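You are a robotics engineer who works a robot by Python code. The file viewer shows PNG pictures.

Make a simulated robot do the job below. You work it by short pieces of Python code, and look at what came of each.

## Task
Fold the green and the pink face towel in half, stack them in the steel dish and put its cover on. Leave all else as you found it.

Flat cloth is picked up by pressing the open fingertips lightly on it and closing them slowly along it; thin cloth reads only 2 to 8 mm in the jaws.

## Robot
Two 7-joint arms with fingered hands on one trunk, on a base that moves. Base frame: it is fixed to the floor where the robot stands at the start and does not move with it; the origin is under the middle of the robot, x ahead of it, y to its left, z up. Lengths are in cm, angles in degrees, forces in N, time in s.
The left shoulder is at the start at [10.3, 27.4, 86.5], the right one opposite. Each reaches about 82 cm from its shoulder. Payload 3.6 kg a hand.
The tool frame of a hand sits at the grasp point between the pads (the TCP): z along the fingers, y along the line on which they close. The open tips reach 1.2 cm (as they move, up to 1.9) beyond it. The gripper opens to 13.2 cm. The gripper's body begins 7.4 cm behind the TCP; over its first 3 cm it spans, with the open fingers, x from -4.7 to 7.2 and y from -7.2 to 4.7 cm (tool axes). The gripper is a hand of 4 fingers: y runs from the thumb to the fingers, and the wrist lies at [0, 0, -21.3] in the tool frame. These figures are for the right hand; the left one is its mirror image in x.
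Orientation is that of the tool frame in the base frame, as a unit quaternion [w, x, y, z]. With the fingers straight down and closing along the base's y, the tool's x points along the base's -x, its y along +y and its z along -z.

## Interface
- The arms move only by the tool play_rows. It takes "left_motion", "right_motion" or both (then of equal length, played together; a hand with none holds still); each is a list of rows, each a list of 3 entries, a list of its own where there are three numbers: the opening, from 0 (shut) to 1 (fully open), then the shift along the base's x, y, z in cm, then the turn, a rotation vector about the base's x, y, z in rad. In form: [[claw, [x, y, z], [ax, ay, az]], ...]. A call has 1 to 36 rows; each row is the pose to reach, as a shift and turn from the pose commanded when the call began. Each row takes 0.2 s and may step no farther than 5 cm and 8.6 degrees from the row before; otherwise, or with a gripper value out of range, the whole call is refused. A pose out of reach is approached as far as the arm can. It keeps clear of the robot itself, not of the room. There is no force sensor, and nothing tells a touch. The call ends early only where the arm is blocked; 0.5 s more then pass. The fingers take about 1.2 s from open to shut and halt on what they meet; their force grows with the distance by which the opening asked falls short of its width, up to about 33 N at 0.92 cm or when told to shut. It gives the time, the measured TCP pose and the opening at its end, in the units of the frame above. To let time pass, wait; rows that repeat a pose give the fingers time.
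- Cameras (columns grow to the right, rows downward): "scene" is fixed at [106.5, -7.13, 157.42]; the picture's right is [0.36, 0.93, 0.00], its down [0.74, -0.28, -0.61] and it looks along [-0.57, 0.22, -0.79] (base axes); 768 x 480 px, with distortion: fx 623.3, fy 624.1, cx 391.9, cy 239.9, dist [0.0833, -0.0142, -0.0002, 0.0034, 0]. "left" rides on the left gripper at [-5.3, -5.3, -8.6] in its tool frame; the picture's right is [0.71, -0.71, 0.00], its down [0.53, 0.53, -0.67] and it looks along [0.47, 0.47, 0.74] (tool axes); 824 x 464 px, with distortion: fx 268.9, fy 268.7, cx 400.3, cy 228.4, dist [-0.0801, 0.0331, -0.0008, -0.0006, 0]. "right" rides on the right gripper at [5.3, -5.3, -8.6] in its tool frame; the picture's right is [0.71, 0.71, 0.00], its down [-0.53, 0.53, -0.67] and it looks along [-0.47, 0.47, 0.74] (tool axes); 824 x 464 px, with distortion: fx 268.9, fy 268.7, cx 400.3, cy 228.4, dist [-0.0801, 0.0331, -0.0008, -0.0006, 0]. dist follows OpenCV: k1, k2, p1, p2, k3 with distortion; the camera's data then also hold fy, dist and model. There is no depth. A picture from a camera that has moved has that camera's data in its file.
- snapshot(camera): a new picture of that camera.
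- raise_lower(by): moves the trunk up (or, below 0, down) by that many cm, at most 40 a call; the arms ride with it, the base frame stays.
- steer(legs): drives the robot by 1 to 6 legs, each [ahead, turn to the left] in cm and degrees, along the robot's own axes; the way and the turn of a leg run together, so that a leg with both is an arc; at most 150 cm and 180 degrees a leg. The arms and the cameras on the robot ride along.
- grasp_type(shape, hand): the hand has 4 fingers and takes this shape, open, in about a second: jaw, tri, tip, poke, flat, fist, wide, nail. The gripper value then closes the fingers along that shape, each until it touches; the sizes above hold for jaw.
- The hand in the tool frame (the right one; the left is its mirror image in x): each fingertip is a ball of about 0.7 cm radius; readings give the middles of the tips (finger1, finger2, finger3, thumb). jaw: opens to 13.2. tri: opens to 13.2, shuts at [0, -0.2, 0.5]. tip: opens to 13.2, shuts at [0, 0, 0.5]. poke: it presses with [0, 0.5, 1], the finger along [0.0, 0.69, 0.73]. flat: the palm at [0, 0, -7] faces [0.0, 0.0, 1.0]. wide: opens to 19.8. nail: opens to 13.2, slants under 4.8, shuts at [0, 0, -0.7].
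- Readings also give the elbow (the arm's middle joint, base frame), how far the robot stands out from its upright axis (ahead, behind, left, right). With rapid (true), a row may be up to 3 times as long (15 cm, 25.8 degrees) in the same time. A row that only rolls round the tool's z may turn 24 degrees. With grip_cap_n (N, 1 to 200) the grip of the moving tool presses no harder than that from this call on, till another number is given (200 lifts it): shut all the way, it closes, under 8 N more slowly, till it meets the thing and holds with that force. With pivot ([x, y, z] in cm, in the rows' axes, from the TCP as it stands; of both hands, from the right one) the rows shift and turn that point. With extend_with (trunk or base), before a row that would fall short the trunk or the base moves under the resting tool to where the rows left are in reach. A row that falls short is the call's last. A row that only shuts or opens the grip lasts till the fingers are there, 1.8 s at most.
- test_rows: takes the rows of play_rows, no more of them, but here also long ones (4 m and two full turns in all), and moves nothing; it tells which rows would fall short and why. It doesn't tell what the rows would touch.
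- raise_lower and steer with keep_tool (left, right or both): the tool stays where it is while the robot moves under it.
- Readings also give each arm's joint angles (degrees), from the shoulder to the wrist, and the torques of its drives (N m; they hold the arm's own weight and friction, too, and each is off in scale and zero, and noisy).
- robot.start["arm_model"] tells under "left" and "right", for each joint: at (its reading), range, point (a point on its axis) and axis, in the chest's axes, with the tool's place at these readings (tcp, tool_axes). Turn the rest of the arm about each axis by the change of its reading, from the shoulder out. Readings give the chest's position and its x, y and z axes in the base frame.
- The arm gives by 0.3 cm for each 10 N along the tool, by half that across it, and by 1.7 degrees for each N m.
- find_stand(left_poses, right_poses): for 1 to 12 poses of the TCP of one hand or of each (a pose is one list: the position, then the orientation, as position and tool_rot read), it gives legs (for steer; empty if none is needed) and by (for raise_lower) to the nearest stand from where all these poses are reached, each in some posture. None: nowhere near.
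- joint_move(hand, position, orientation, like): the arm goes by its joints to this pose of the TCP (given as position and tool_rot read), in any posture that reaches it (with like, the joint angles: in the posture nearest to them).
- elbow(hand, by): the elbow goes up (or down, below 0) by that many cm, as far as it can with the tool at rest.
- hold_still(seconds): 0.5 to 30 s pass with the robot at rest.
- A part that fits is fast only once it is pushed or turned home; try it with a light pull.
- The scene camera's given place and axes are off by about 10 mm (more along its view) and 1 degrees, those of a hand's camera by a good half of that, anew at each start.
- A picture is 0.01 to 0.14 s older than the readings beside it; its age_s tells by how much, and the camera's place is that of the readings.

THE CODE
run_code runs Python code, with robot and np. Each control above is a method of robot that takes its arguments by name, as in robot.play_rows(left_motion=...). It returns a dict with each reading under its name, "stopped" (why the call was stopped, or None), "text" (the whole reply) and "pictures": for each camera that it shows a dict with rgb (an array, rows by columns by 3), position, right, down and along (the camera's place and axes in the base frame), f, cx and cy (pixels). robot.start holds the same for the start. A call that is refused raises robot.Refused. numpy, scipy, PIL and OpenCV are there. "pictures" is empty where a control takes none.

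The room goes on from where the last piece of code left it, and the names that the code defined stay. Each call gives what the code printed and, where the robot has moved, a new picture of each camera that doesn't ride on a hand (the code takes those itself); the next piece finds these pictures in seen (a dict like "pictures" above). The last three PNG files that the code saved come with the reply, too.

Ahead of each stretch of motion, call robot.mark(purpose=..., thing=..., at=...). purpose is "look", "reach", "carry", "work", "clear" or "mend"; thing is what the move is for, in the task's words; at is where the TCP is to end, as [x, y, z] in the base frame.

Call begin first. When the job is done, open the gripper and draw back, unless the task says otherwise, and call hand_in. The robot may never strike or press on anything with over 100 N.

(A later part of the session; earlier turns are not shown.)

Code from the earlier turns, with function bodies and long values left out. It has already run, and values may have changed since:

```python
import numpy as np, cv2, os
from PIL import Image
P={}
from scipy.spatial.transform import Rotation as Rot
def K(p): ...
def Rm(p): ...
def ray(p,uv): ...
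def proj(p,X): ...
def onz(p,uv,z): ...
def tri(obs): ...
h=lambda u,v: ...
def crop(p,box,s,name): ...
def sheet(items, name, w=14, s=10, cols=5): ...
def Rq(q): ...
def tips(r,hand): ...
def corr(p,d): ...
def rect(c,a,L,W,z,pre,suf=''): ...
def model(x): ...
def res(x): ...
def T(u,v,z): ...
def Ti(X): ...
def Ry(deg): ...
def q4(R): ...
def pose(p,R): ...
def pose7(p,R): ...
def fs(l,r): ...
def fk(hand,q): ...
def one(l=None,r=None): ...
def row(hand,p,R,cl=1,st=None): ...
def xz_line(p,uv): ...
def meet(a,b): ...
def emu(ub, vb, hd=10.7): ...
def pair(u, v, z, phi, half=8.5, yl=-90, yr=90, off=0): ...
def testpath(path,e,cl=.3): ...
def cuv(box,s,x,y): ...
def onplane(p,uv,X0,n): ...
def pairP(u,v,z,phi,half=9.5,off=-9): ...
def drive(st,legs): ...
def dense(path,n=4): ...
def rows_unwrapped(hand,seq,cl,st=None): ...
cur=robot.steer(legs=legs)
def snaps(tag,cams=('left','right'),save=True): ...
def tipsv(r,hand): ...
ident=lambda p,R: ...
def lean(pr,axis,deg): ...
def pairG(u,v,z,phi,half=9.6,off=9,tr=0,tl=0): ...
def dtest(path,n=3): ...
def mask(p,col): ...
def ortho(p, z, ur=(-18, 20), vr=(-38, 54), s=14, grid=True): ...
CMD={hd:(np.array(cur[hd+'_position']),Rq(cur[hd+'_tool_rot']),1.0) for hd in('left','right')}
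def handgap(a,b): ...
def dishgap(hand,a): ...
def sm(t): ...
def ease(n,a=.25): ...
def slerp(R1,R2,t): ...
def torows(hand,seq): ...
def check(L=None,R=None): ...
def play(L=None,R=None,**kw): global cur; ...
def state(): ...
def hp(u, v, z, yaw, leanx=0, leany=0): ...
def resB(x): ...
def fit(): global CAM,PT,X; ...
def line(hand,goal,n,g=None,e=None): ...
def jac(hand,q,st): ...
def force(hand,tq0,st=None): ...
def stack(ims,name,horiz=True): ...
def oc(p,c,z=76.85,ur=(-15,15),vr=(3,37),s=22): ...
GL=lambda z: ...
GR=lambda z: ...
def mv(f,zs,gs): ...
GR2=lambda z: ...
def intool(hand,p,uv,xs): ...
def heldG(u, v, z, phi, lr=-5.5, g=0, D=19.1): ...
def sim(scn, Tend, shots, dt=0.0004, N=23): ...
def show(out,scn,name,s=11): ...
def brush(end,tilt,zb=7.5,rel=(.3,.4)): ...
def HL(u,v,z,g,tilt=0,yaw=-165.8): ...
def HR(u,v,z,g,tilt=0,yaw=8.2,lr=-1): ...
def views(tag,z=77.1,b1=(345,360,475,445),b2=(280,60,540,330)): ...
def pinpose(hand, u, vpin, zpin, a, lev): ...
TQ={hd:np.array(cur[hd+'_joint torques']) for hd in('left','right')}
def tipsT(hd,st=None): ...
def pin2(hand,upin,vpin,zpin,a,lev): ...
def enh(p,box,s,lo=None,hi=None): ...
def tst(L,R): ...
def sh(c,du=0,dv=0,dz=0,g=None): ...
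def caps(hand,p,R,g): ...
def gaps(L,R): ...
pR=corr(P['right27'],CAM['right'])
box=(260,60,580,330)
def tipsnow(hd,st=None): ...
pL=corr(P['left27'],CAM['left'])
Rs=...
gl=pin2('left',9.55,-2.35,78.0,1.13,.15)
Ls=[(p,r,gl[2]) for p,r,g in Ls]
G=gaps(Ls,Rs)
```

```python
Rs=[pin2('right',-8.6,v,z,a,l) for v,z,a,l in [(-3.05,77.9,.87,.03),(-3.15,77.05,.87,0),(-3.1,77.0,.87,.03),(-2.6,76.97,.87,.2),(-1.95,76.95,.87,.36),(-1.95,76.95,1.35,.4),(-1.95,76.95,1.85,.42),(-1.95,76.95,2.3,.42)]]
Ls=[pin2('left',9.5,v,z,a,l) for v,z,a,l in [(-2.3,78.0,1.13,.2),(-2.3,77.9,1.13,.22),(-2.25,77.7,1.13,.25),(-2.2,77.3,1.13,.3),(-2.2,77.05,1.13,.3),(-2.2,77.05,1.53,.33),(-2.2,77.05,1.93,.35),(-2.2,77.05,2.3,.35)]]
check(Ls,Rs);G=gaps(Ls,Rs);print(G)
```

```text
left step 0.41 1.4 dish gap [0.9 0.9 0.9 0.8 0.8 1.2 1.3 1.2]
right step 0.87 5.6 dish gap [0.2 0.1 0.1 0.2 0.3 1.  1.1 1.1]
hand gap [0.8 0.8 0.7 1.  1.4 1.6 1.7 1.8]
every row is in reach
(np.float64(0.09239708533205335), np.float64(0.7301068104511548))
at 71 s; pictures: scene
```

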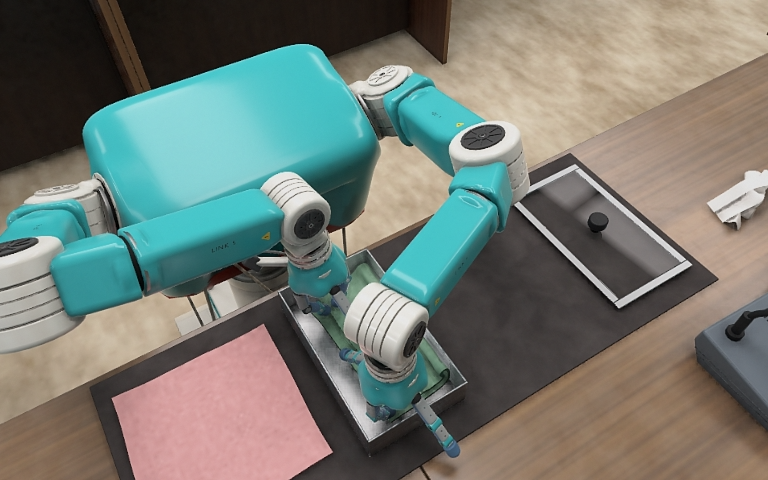

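```python
robot.mark(purpose='mend',thing='green face towel',at=[float(x) for x in Ls[-1][0]])
play(Ls,Rs)
for hd in('left','right'): print(hd,force(hd,TQ[hd])[:2],[Ti(x).round(2) for x in tipsnow(hd)])
o=snaps('29',('left','right','scene'),save=False)
crop(P['left29'],(250,40,600,330),4,'a.png')
crop(P['right29'],(260,60,580,330),4,'b.png')
stack([oc(P[c+'29'],c,76.9,(-14,14),(-9,9),28) for c in('left','scene','right')],'c.png')
```

```text
t 72.9 stopped None
left [ 8.85 -0.01 78.  ] err [-0.09 -0.02  0.3 ] [0.11 0.01 0.18] gap 3.33 
  tips [[-9.15, -0.02, -0.53], [0.03, 1.16, -0.12], [9.19, 0.02, -0.59], [0.03, -1.61, 0.03]] 
  tq [15.07, 4.87, 5.1, -1.56, -0.13, -0.03, 0.1] q [125.1, 29.4, -83.2, 69.0, 110.0, -95.8, -9.0]
right [-8.87  0.01 78.08] err [ 0.14 -0.24  0.45] [ 0.07  0.07 -0.26] gap 3.4 
  tips [[9.4, -0.01, -0.79], [-0.06, 1.58, 0.12], [-9.01, 0.05, -0.46], [0.01, -1.71, 0.09]] 
  tq [9.45, 3.09, 3.59, -2.08, 0.0, 0.08, 0.0] q [138.9, 38.2, -86.8, 112.1, 117.4, -70.2, 0.4]
left (array([ 0.34, -1.16, -0.1 ]), 0.07677229957833773) [array([ 9.17, -1.14, 78.03]), array([ 8.48,  1.55, 78.09])]
right (array([ 2.36, -2.77,  6.65]), 6.043373600494321) [array([-9.02,  1.59, 78.11]), array([-8.64, -1.67, 77.83])]
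at 74 s; pictures: scene, a.png, b.png, c.png
```

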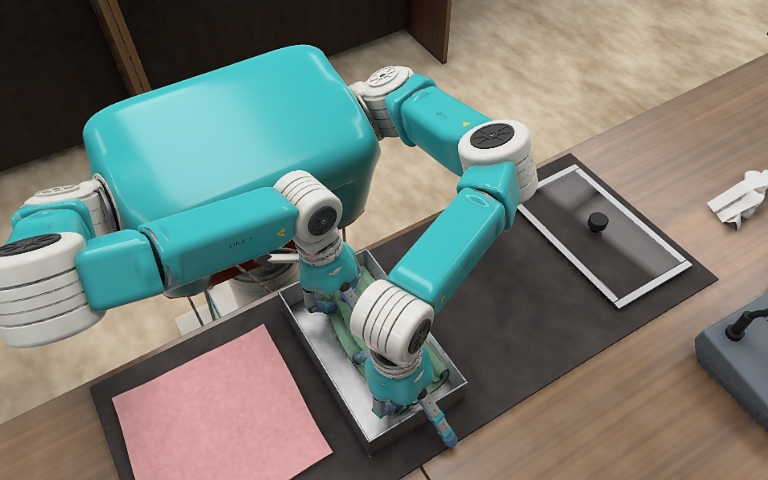

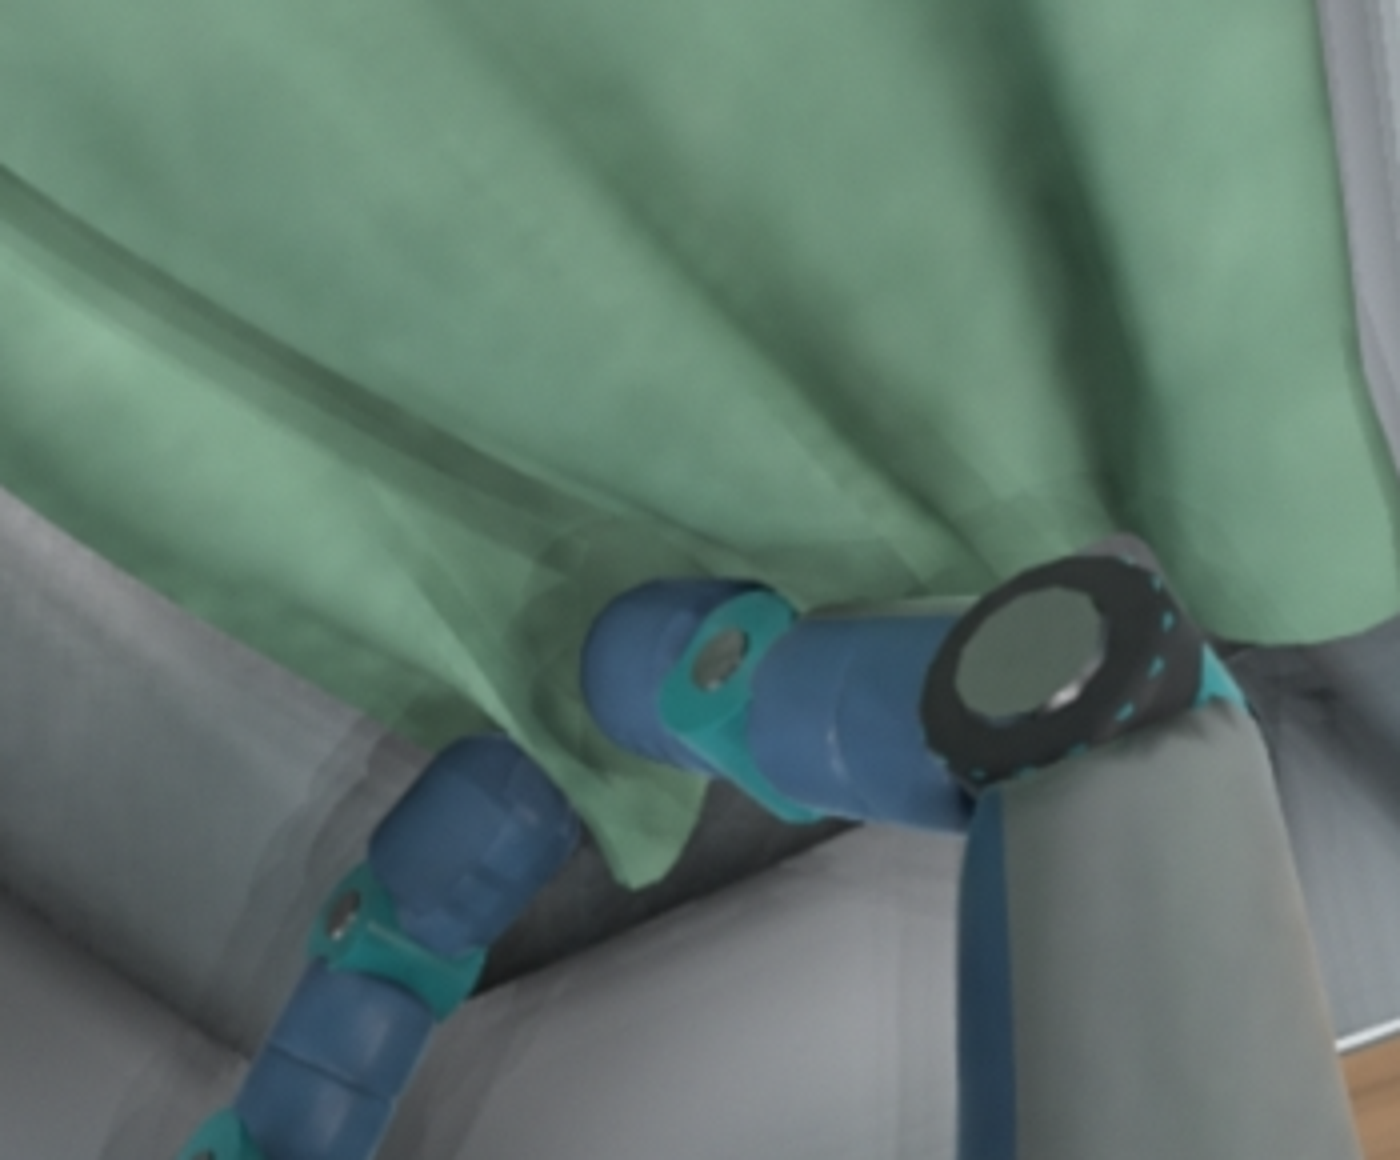

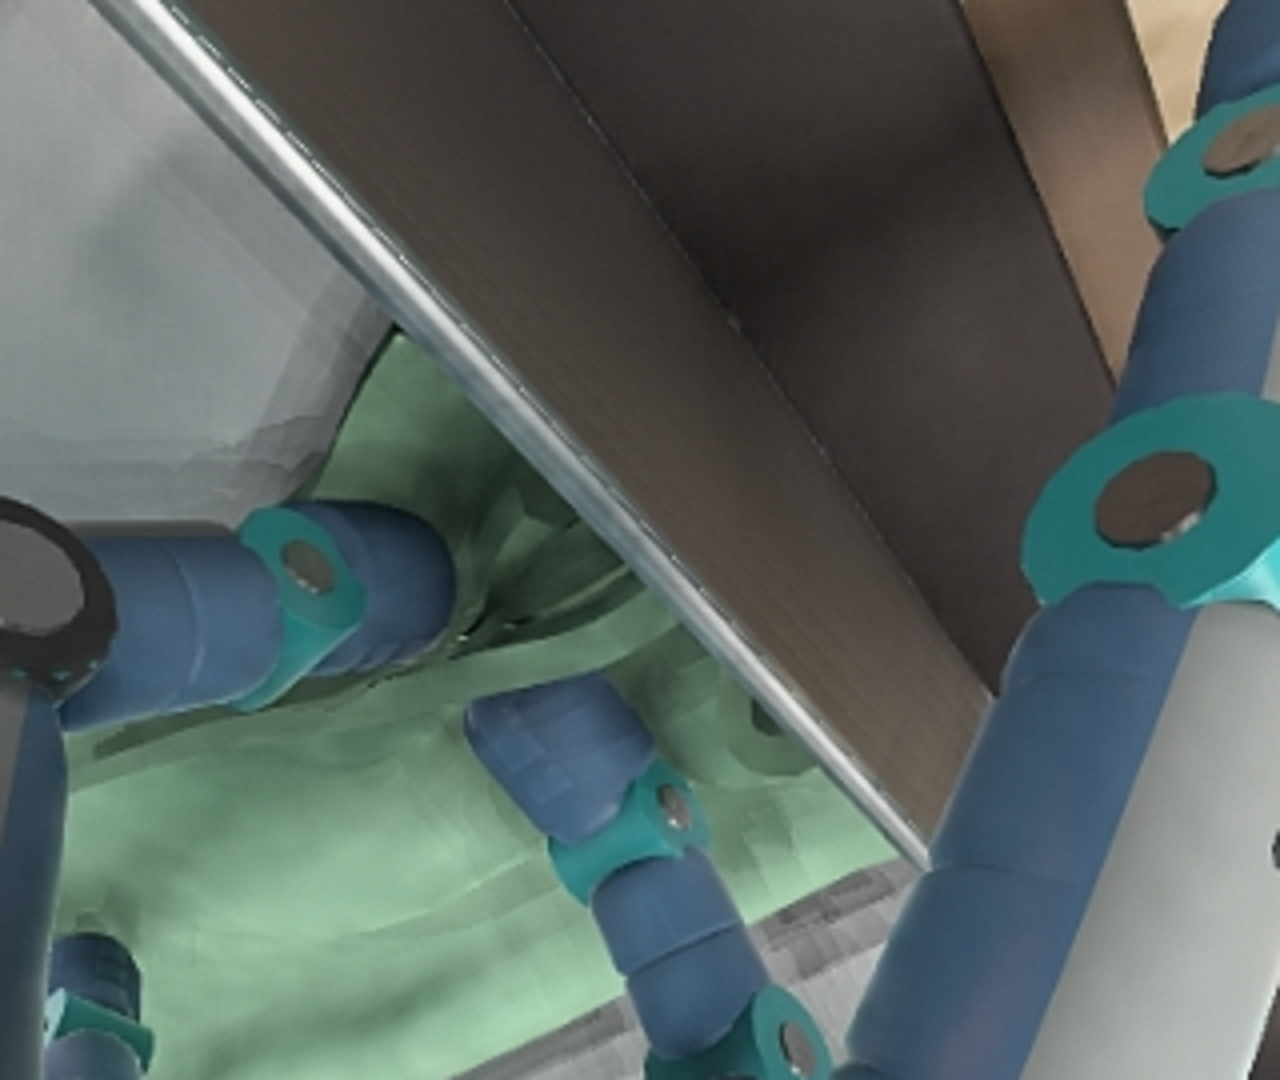

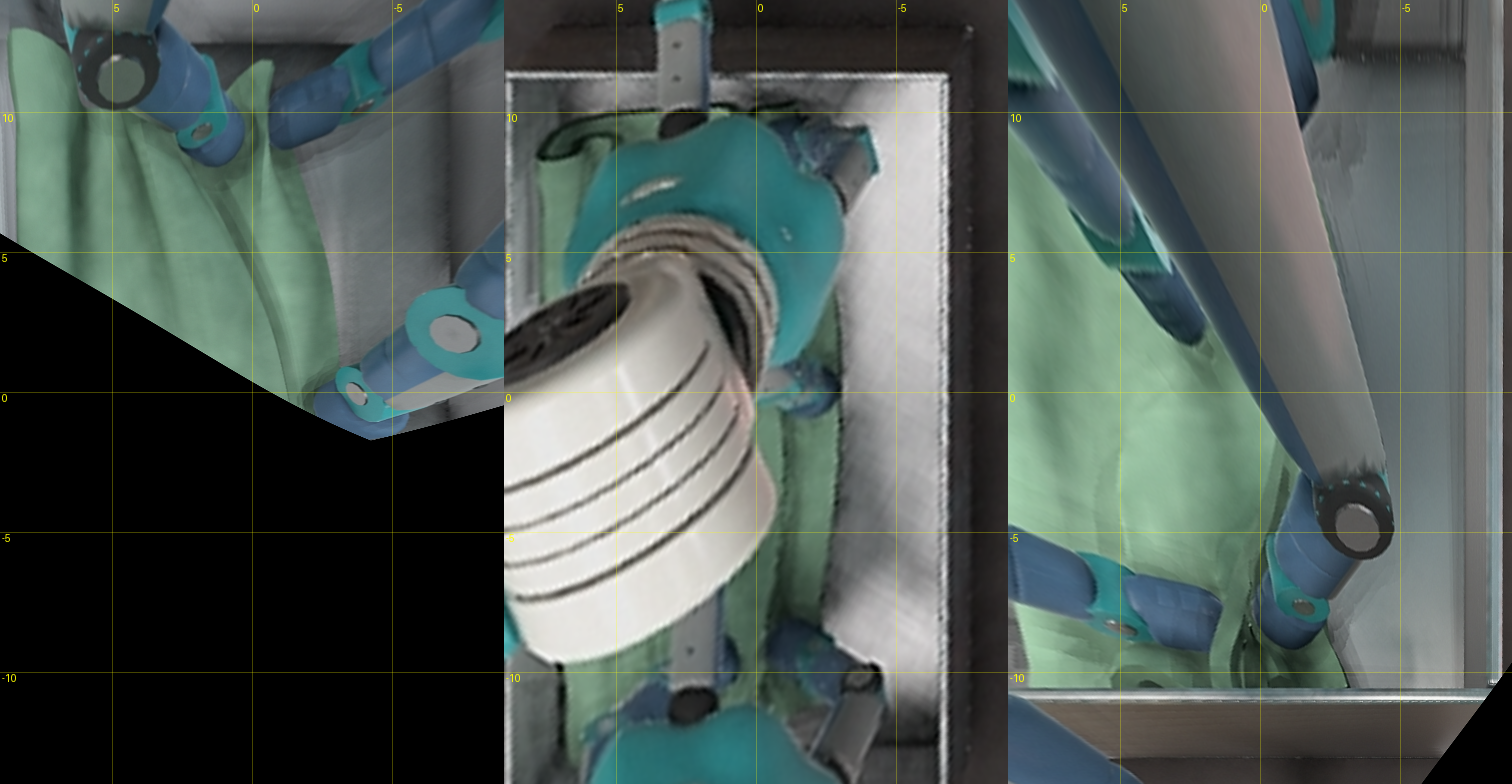

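```python
o=snaps('30',('left','right','scene'),save=False)
enh(P['left30'],(280,80,560,310),5,30,200).save('a.png')
enh(P['right30'],(290,110,500,300),6,10,180).save('b.png')
r=robot.test_rows(left_motion=torows('left',[CMD['left']]))
print(r['text']);print(r.keys())
```

```text
every row is in reach
left fingertips at the last pose, as now bent (base frame): [[66.2, 2.6, 78.2], [74.8, 5.6, 77.6], [82.5, 10.2, 78.2], [73.8, 7.7, 77.5]]
dict_keys(['stopped', 'text', 'every row is in reach', 'left fingertips at the last pose, as now bent (base frame)', 'pictures'])
at 74 s; pictures: scene, a.png, b.png
```

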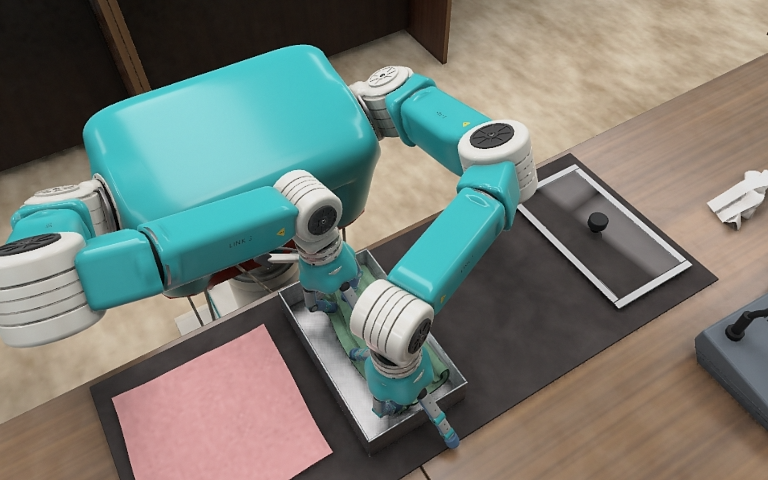

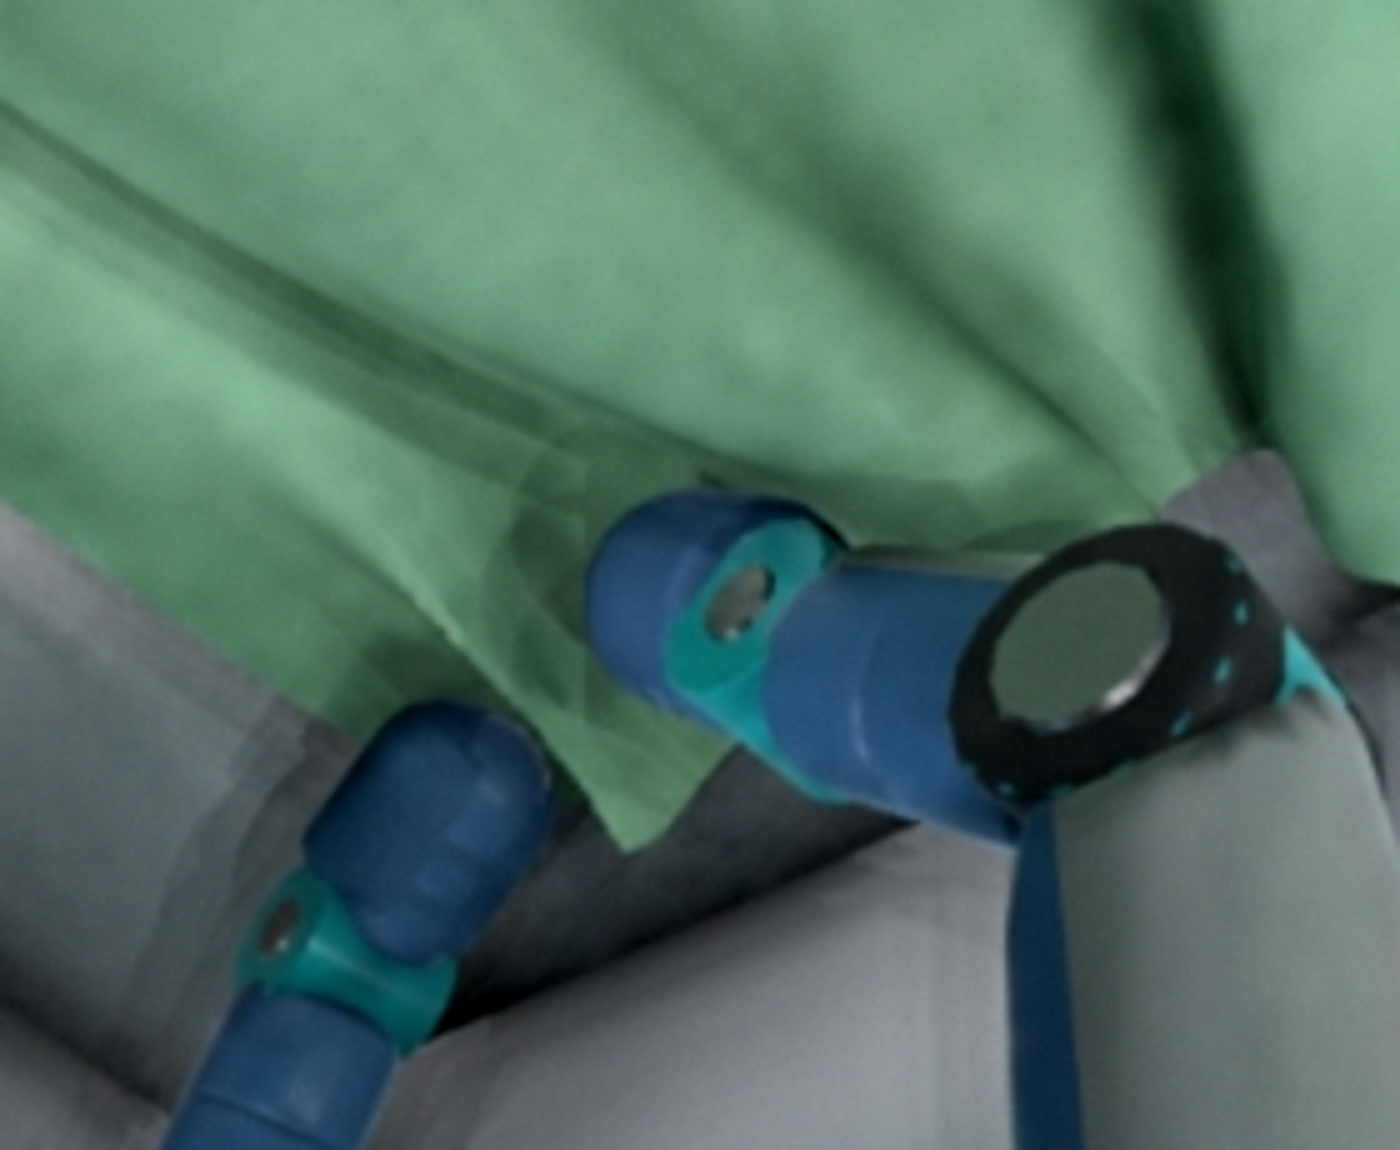

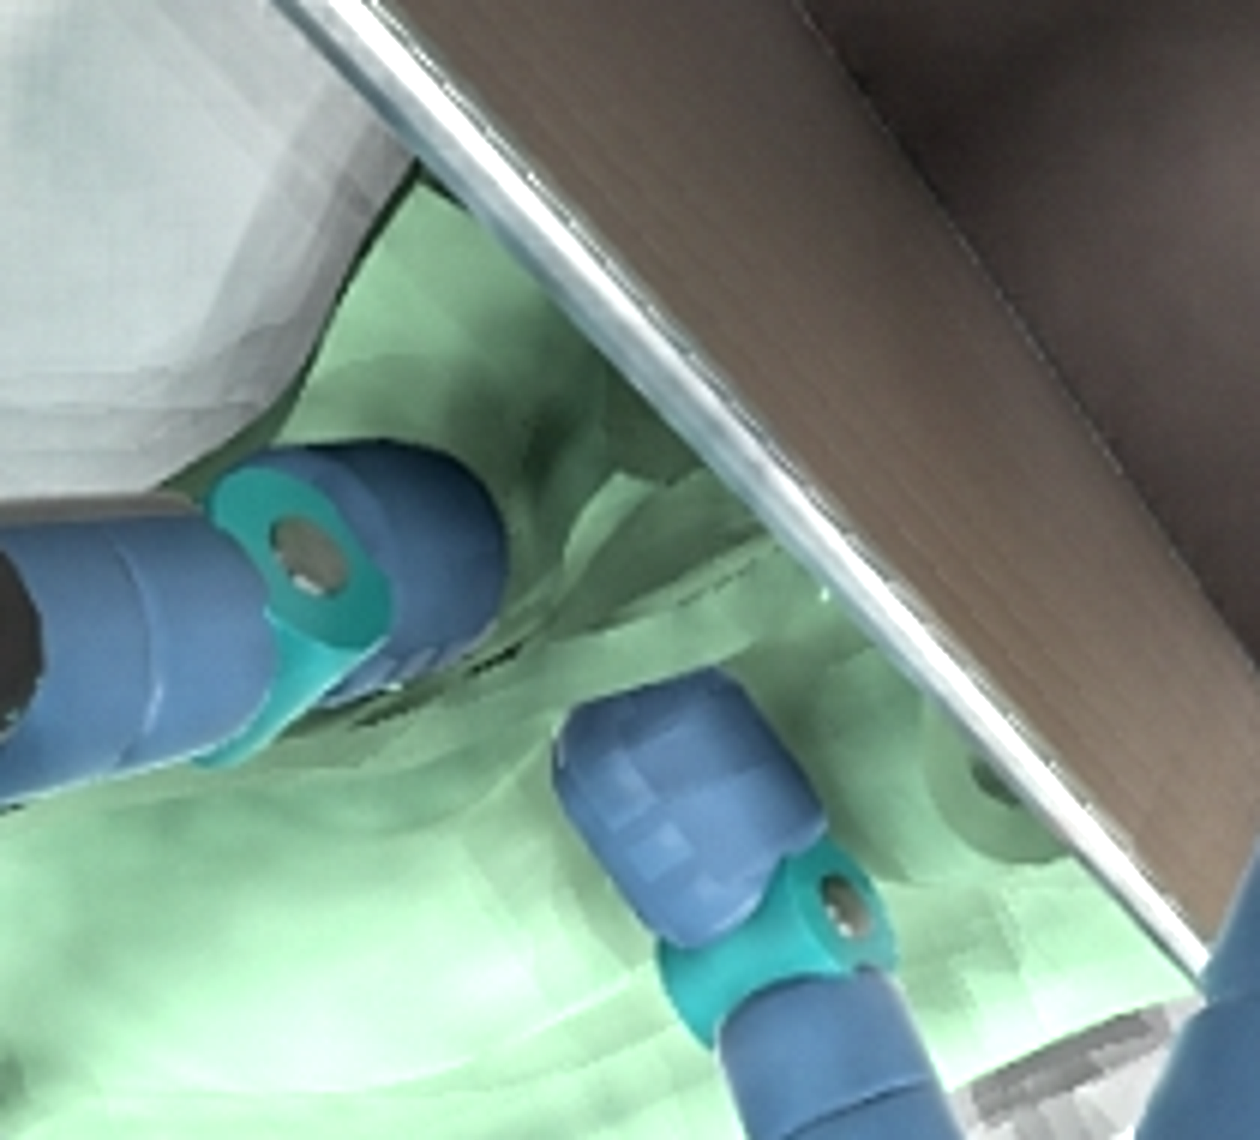

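```python
c0=CMD['right']
Rs=[sh(c0,0,.1,.9),sh(c0,0,.1,2.2),pin2('right',-8.6,-2.3,79.6,1.5,.25),pin2('right',-8.6,-2.3,79.5,.77,.08),pin2('right',-8.6,-2.6,79.0,.77,.03),pin2('right',-8.6,-2.85,78.5,.77,0),pin2('right',-8.6,-2.9,78.2,.77,0)]
gl=HL(8.95,0,77.5,0)
Ls=line('left',gl,7,e=[.5,1,1,1,1,1,1]);Ls=[(p,r,g) for (p,r,_),g in zip(Ls,[.2,.165,.13,.095,.06,.03,0])]
check(Ls,Rs);G=gaps(Ls,Rs);print(G)
if G[0]>.1 and G[1]>.2:
    robot.mark(purpose='mend',thing='green face towel',at=[float(x) for x in Rs[-1][0]])
    play(Ls,Rs)
    for hd in('left','right'): print(hd,force(hd,TQ[hd])[:2],[Ti(x).round(2) for x in tipsnow(hd)])
    o=snaps('31',('left','right','scene'),save=False)
    crop(P['left31'],(250,40,600,330),4,'a.png')
    crop(P['right31'],(260,60,580,330),4,'b.png')
    stack([oc(P[c+'31'],c,76.9,(-14,14),(-9,9),28) for c in('left','scene','right')],'c.png')
```

```text
left step 0.1 2.1 dish gap [1.2 1.1 1.1 1.1 1.1 1.1 0.4]
right step 1.3 1.9 dish gap [1.7 2.2 1.8 1.5 1.1 0.7 0.5]
hand gap [ 1.8  1.8  0.8  0.2 -0.2 -0.5  0.3]
every row is in reach
(np.float64(0.39128991061904383), np.float64(-0.4532500784599367))
at 74 s; pictures: scene
```

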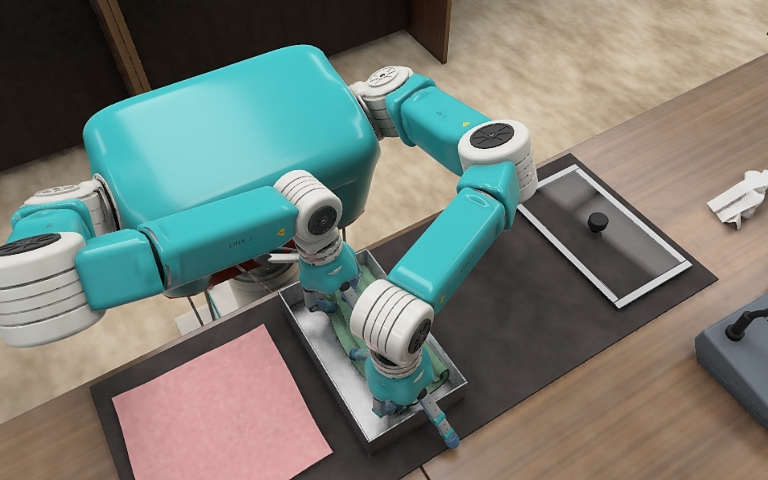

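```python
def pin3(hand,upin,vpin,zpin,a,lev,dy=0):
    p,R_,g=pinpose(hand,0,vpin,zpin,a,lev);R_=Rot.from_euler('z',dy,degrees=True)*R_
    o=R_.apply([0,a if hand=='left' else -a,.48])
    return (T(upin,vpin,zpin)-o,R_,g)
Rs=[sh(c0,0,.1,.9),sh(c0,0,.1,2.2),pin3('right',-8.55,-2.3,79.6,1.5,.25,3),pin3('right',-8.5,-2.3,79.5,.77,.08,7),pin3('right',-8.45,-2.6,79.0,.77,.03,10),pin3('right',-8.4,-2.85,78.5,.77,0,10),pin3('right',-8.4,-2.9,78.2,.77,0,10)]
check(Ls,Rs);G=gaps(Ls,Rs);print(G)
if G[0]>.1 and G[1]>.2:
    robot.mark(purpose='mend',thing='green face towel',at=[float(x) for x in Rs[-1][0]])
    play(Ls,Rs)
    for hd in('left','right'): print(hd,force(hd,TQ[hd])[:2],[Ti(x).round(2) for x in tipsnow(hd)])
    o=snaps('31',('left','right','scene'),save=False)
    crop(P['left31'],(250,40,600,330),4,'a.png')
    crop(P['right31'],(260,60,580,330),4,'b.png')
    stack([oc(P[c+'31'],c,76.9,(-14,14),(-9,9),28) for c in('left','scene','right')],'c.png')
```

```text
left step 0.1 2.1 dish gap [1.2 1.1 1.1 1.1 1.1 1.1 0.4]
right step 1.3 4.4 dish gap [1.7 2.2 1.8 1.6 1.2 0.8 0.6]
hand gap [1.8 1.8 1.3 1.2 1.3 1.1 1.4]
every row is in reach
(np.float64(0.39128991061904383), np.float64(1.0830155912247321))
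t 76.0 stopped None
left [ 8.85  0.02 77.93] err [-0.1  -0.    0.43] [0.09 0.14 0.28] gap 1.39 
  tips [[-7.98, 0.0, 0.18], [0.1, 0.57, 0.14], [8.28, -0.01, 0.13], [0.01, -0.91, 0.25]] 
  tq [13.61, 3.23, 4.04, -1.38, 0.04, 0.03, -0.01] q [124.3, 32.4, -82.8, 72.4, 111.1, -91.7, -8.6]
right [-8.84 -2.32 78.89] err [-0.14 -0.17  0.21] [-0.05  0.32  0.07] gap 0.0 
  tips [[9.13, 0.01, -0.48], [-0.06, 0.52, 0.52], [-9.01, 0.05, -0.46], [-0.02, -0.33, 0.53]] 
  tq [10.03, 3.83, 4.51, -2.21, 0.05, 0.03, 0.03] q [137.7, 39.6, -84.7, 111.8, 118.4, -77.2, -11.1]
left (array([-0.01,  0.4 ,  4.04]), 3.9898199326266366) [array([ 9.09, -0.51, 77.79]), array([ 8.63,  0.9 , 77.68])]
right (array([ 3.04, -1.76,  3.57]), 3.5068059253492496) [array([-8.92, -1.79, 78.38]), array([-8.69, -2.61, 78.36])]
at 76 s; pictures: scene, a.png, b.png, c.png
```

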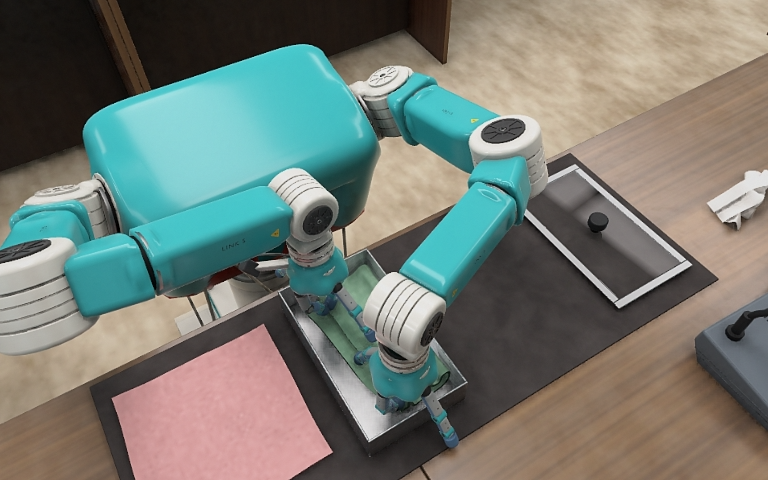

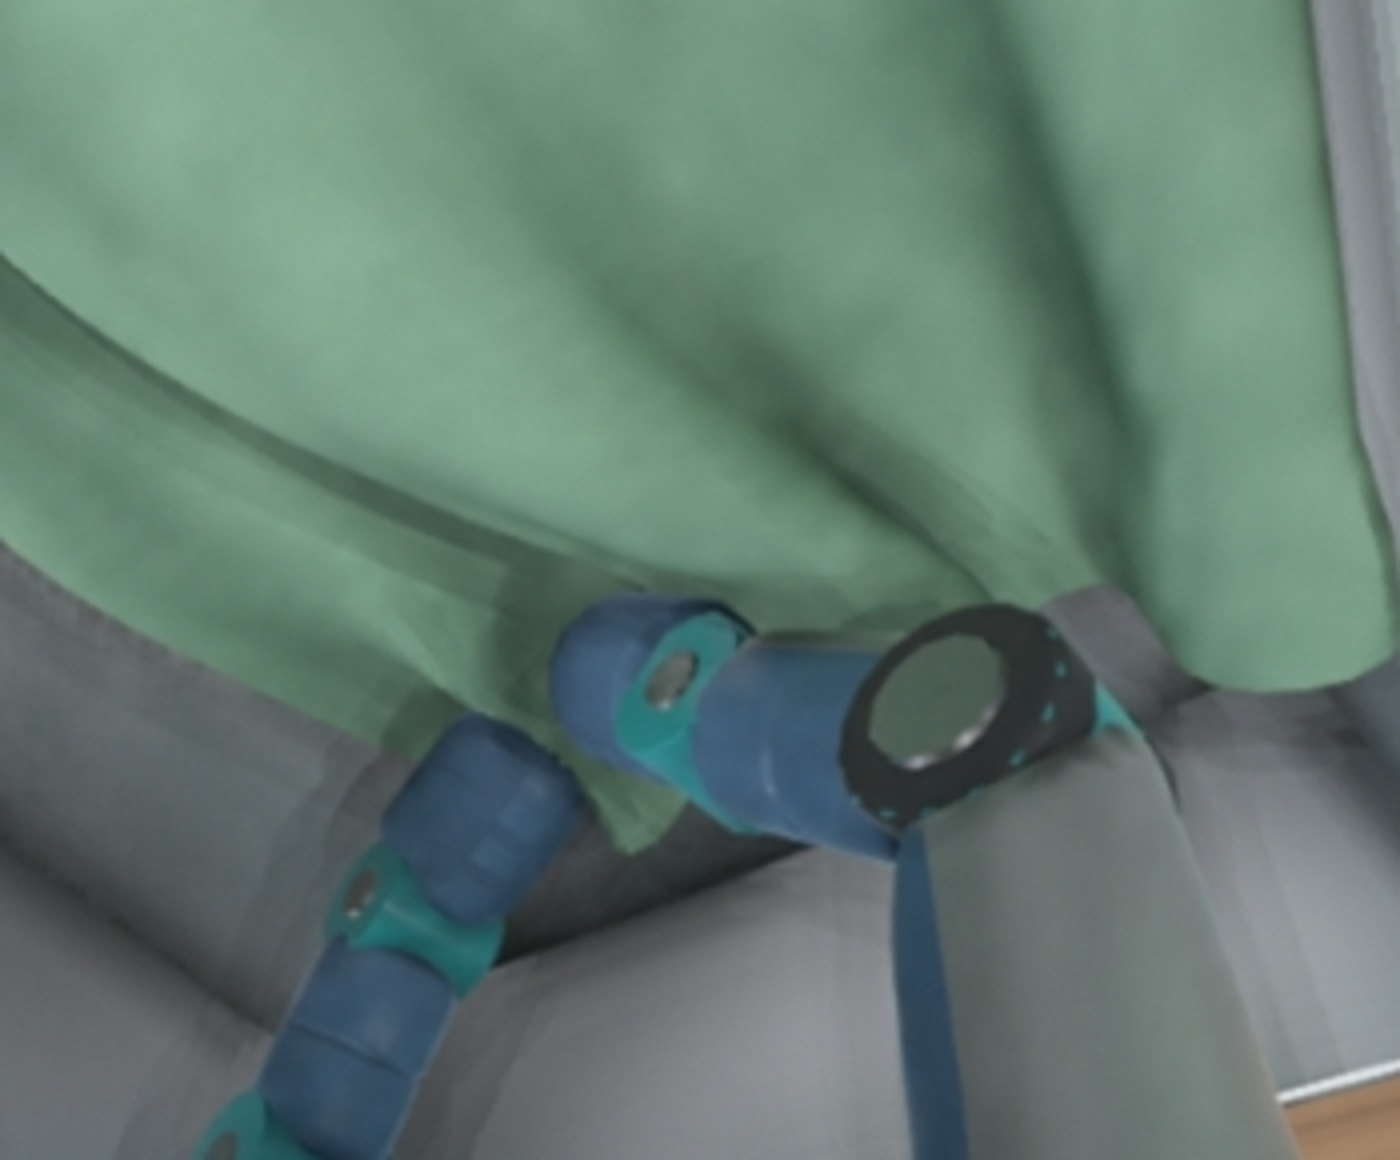

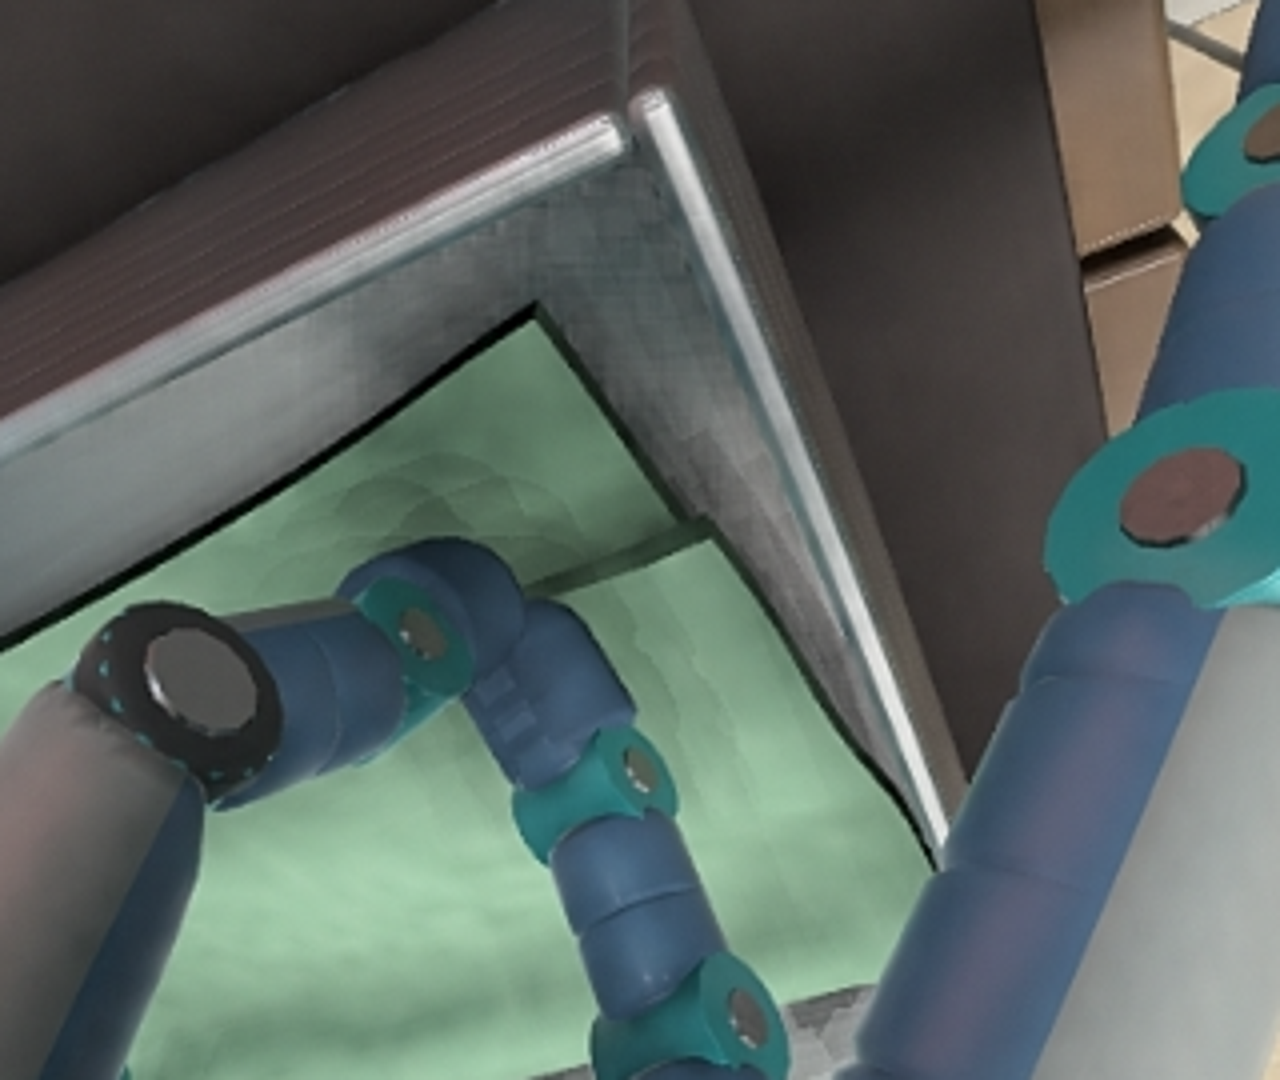

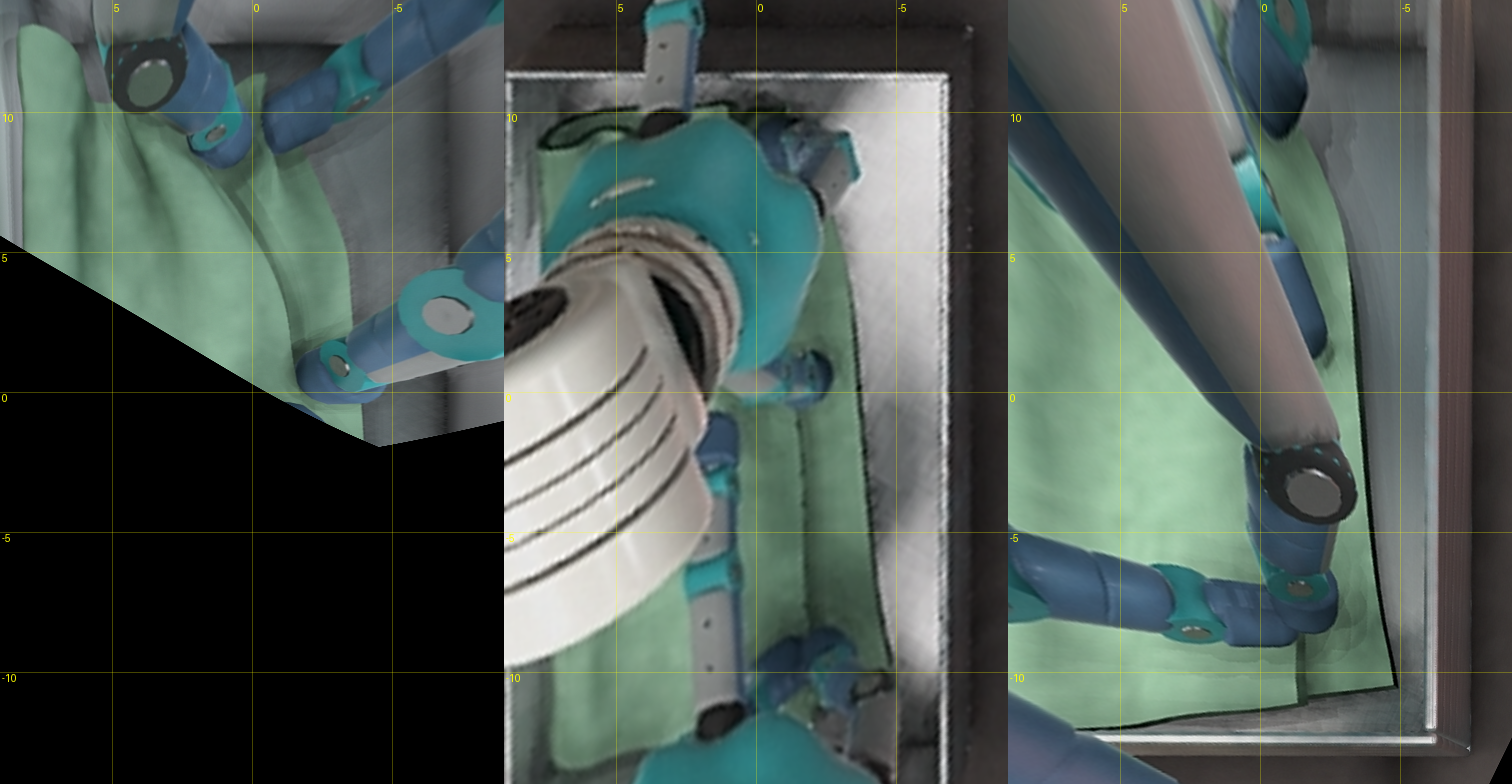

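```python
Rs=[pin3('right',u,v,z,a,l,dy) for u,v,z,a,l,dy in [(-8.35,-3.45,78.0,.95,-.18,10),(-8.35,-3.7,77.3,.95,-.27,10),(-8.35,-3.65,77.1,.95,-.17,10),(-8.35,-3.05,76.97,.95,.05,9),(-8.35,-2.3,76.95,.95,.25,7),(-8.35,-2.2,76.95,1.4,.27,5),(-8.35,-2.2,76.95,1.85,.27,4),(-8.35,-2.2,76.95,2.3,.27,4)]]
check(None,Rs);G=gaps(None,Rs);print(G)
if G[0]>.1 and G[1]>.2:
    play(None,Rs)
    for hd in('left','right'): print(hd,force(hd,TQ[hd])[:2],[Ti(x).round(2) for x in tipsnow(hd)])
    o=snaps('32',('left','right','scene'),save=False)
    crop(P['left32'],(250,40,600,330),4,'a.png')
    enh(P['right32'],(290,110,500,300),6,10,200).save('b.png')
    stack([oc(P[c+'32'],c,76.9,(-14,14),(-9,9),28) for c in('left','scene','right')],'c.png')
```

```text
right step 0.78 6.7 dish gap [0.6 0.3 0.1 0.2 0.5 0.8 0.9 1. ]
hand gap [1.2 0.9 0.8 1.  1.1 1.4 1.7 2.1]
every row is in reach
(np.float64(0.10072763356509892), np.float64(0.8318247593338706))
t 78.1 stopped None
left [ 8.83  0.01 77.96] err [-0.12 -0.01  0.46] [0.06 0.25 0.28] gap 1.33 
  tips [[-7.78, -0.02, 0.25], [0.1, 0.57, 0.14], [7.52, 0.02, 0.38], [-0.09, -0.91, 0.26]] 
  tq [13.31, 3.65, 3.95, -1.18, -0.04, 0.03, 0.03] q [124.3, 32.4, -82.8, 72.3, 111.2, -91.8, -8.7]
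right [-9.03  0.03 78.1 ] err [-0.17 -0.01  0.54] [-0.03  0.07 -0.27] gap 4.72 
  tips [[9.42, -0.09, -0.78], [0.05, 3.04, 0.45], [-9.53, 0.01, -0.96], [0.02, -2.6, 0.32]] 
  tq [8.84, 2.46, 2.97, -1.18, 0.1, -0.17, 0.03] q [137.9, 37.1, -85.5, 110.7, 117.2, -73.0, -3.5]
left (array([ 0.27, -0.41,  4.2 ]), 4.305795599448636) [array([ 9.06, -0.52, 77.82]), array([ 8.51,  0.87, 77.7 ])]
right (array([ 3.39, -1.47,  8.71]), 8.825119410460866) [array([-9.68,  3.02, 77.82]), array([-8.49, -2.49, 77.63])]
at 79 s; pictures: scene, a.png, b.png, c.png
```

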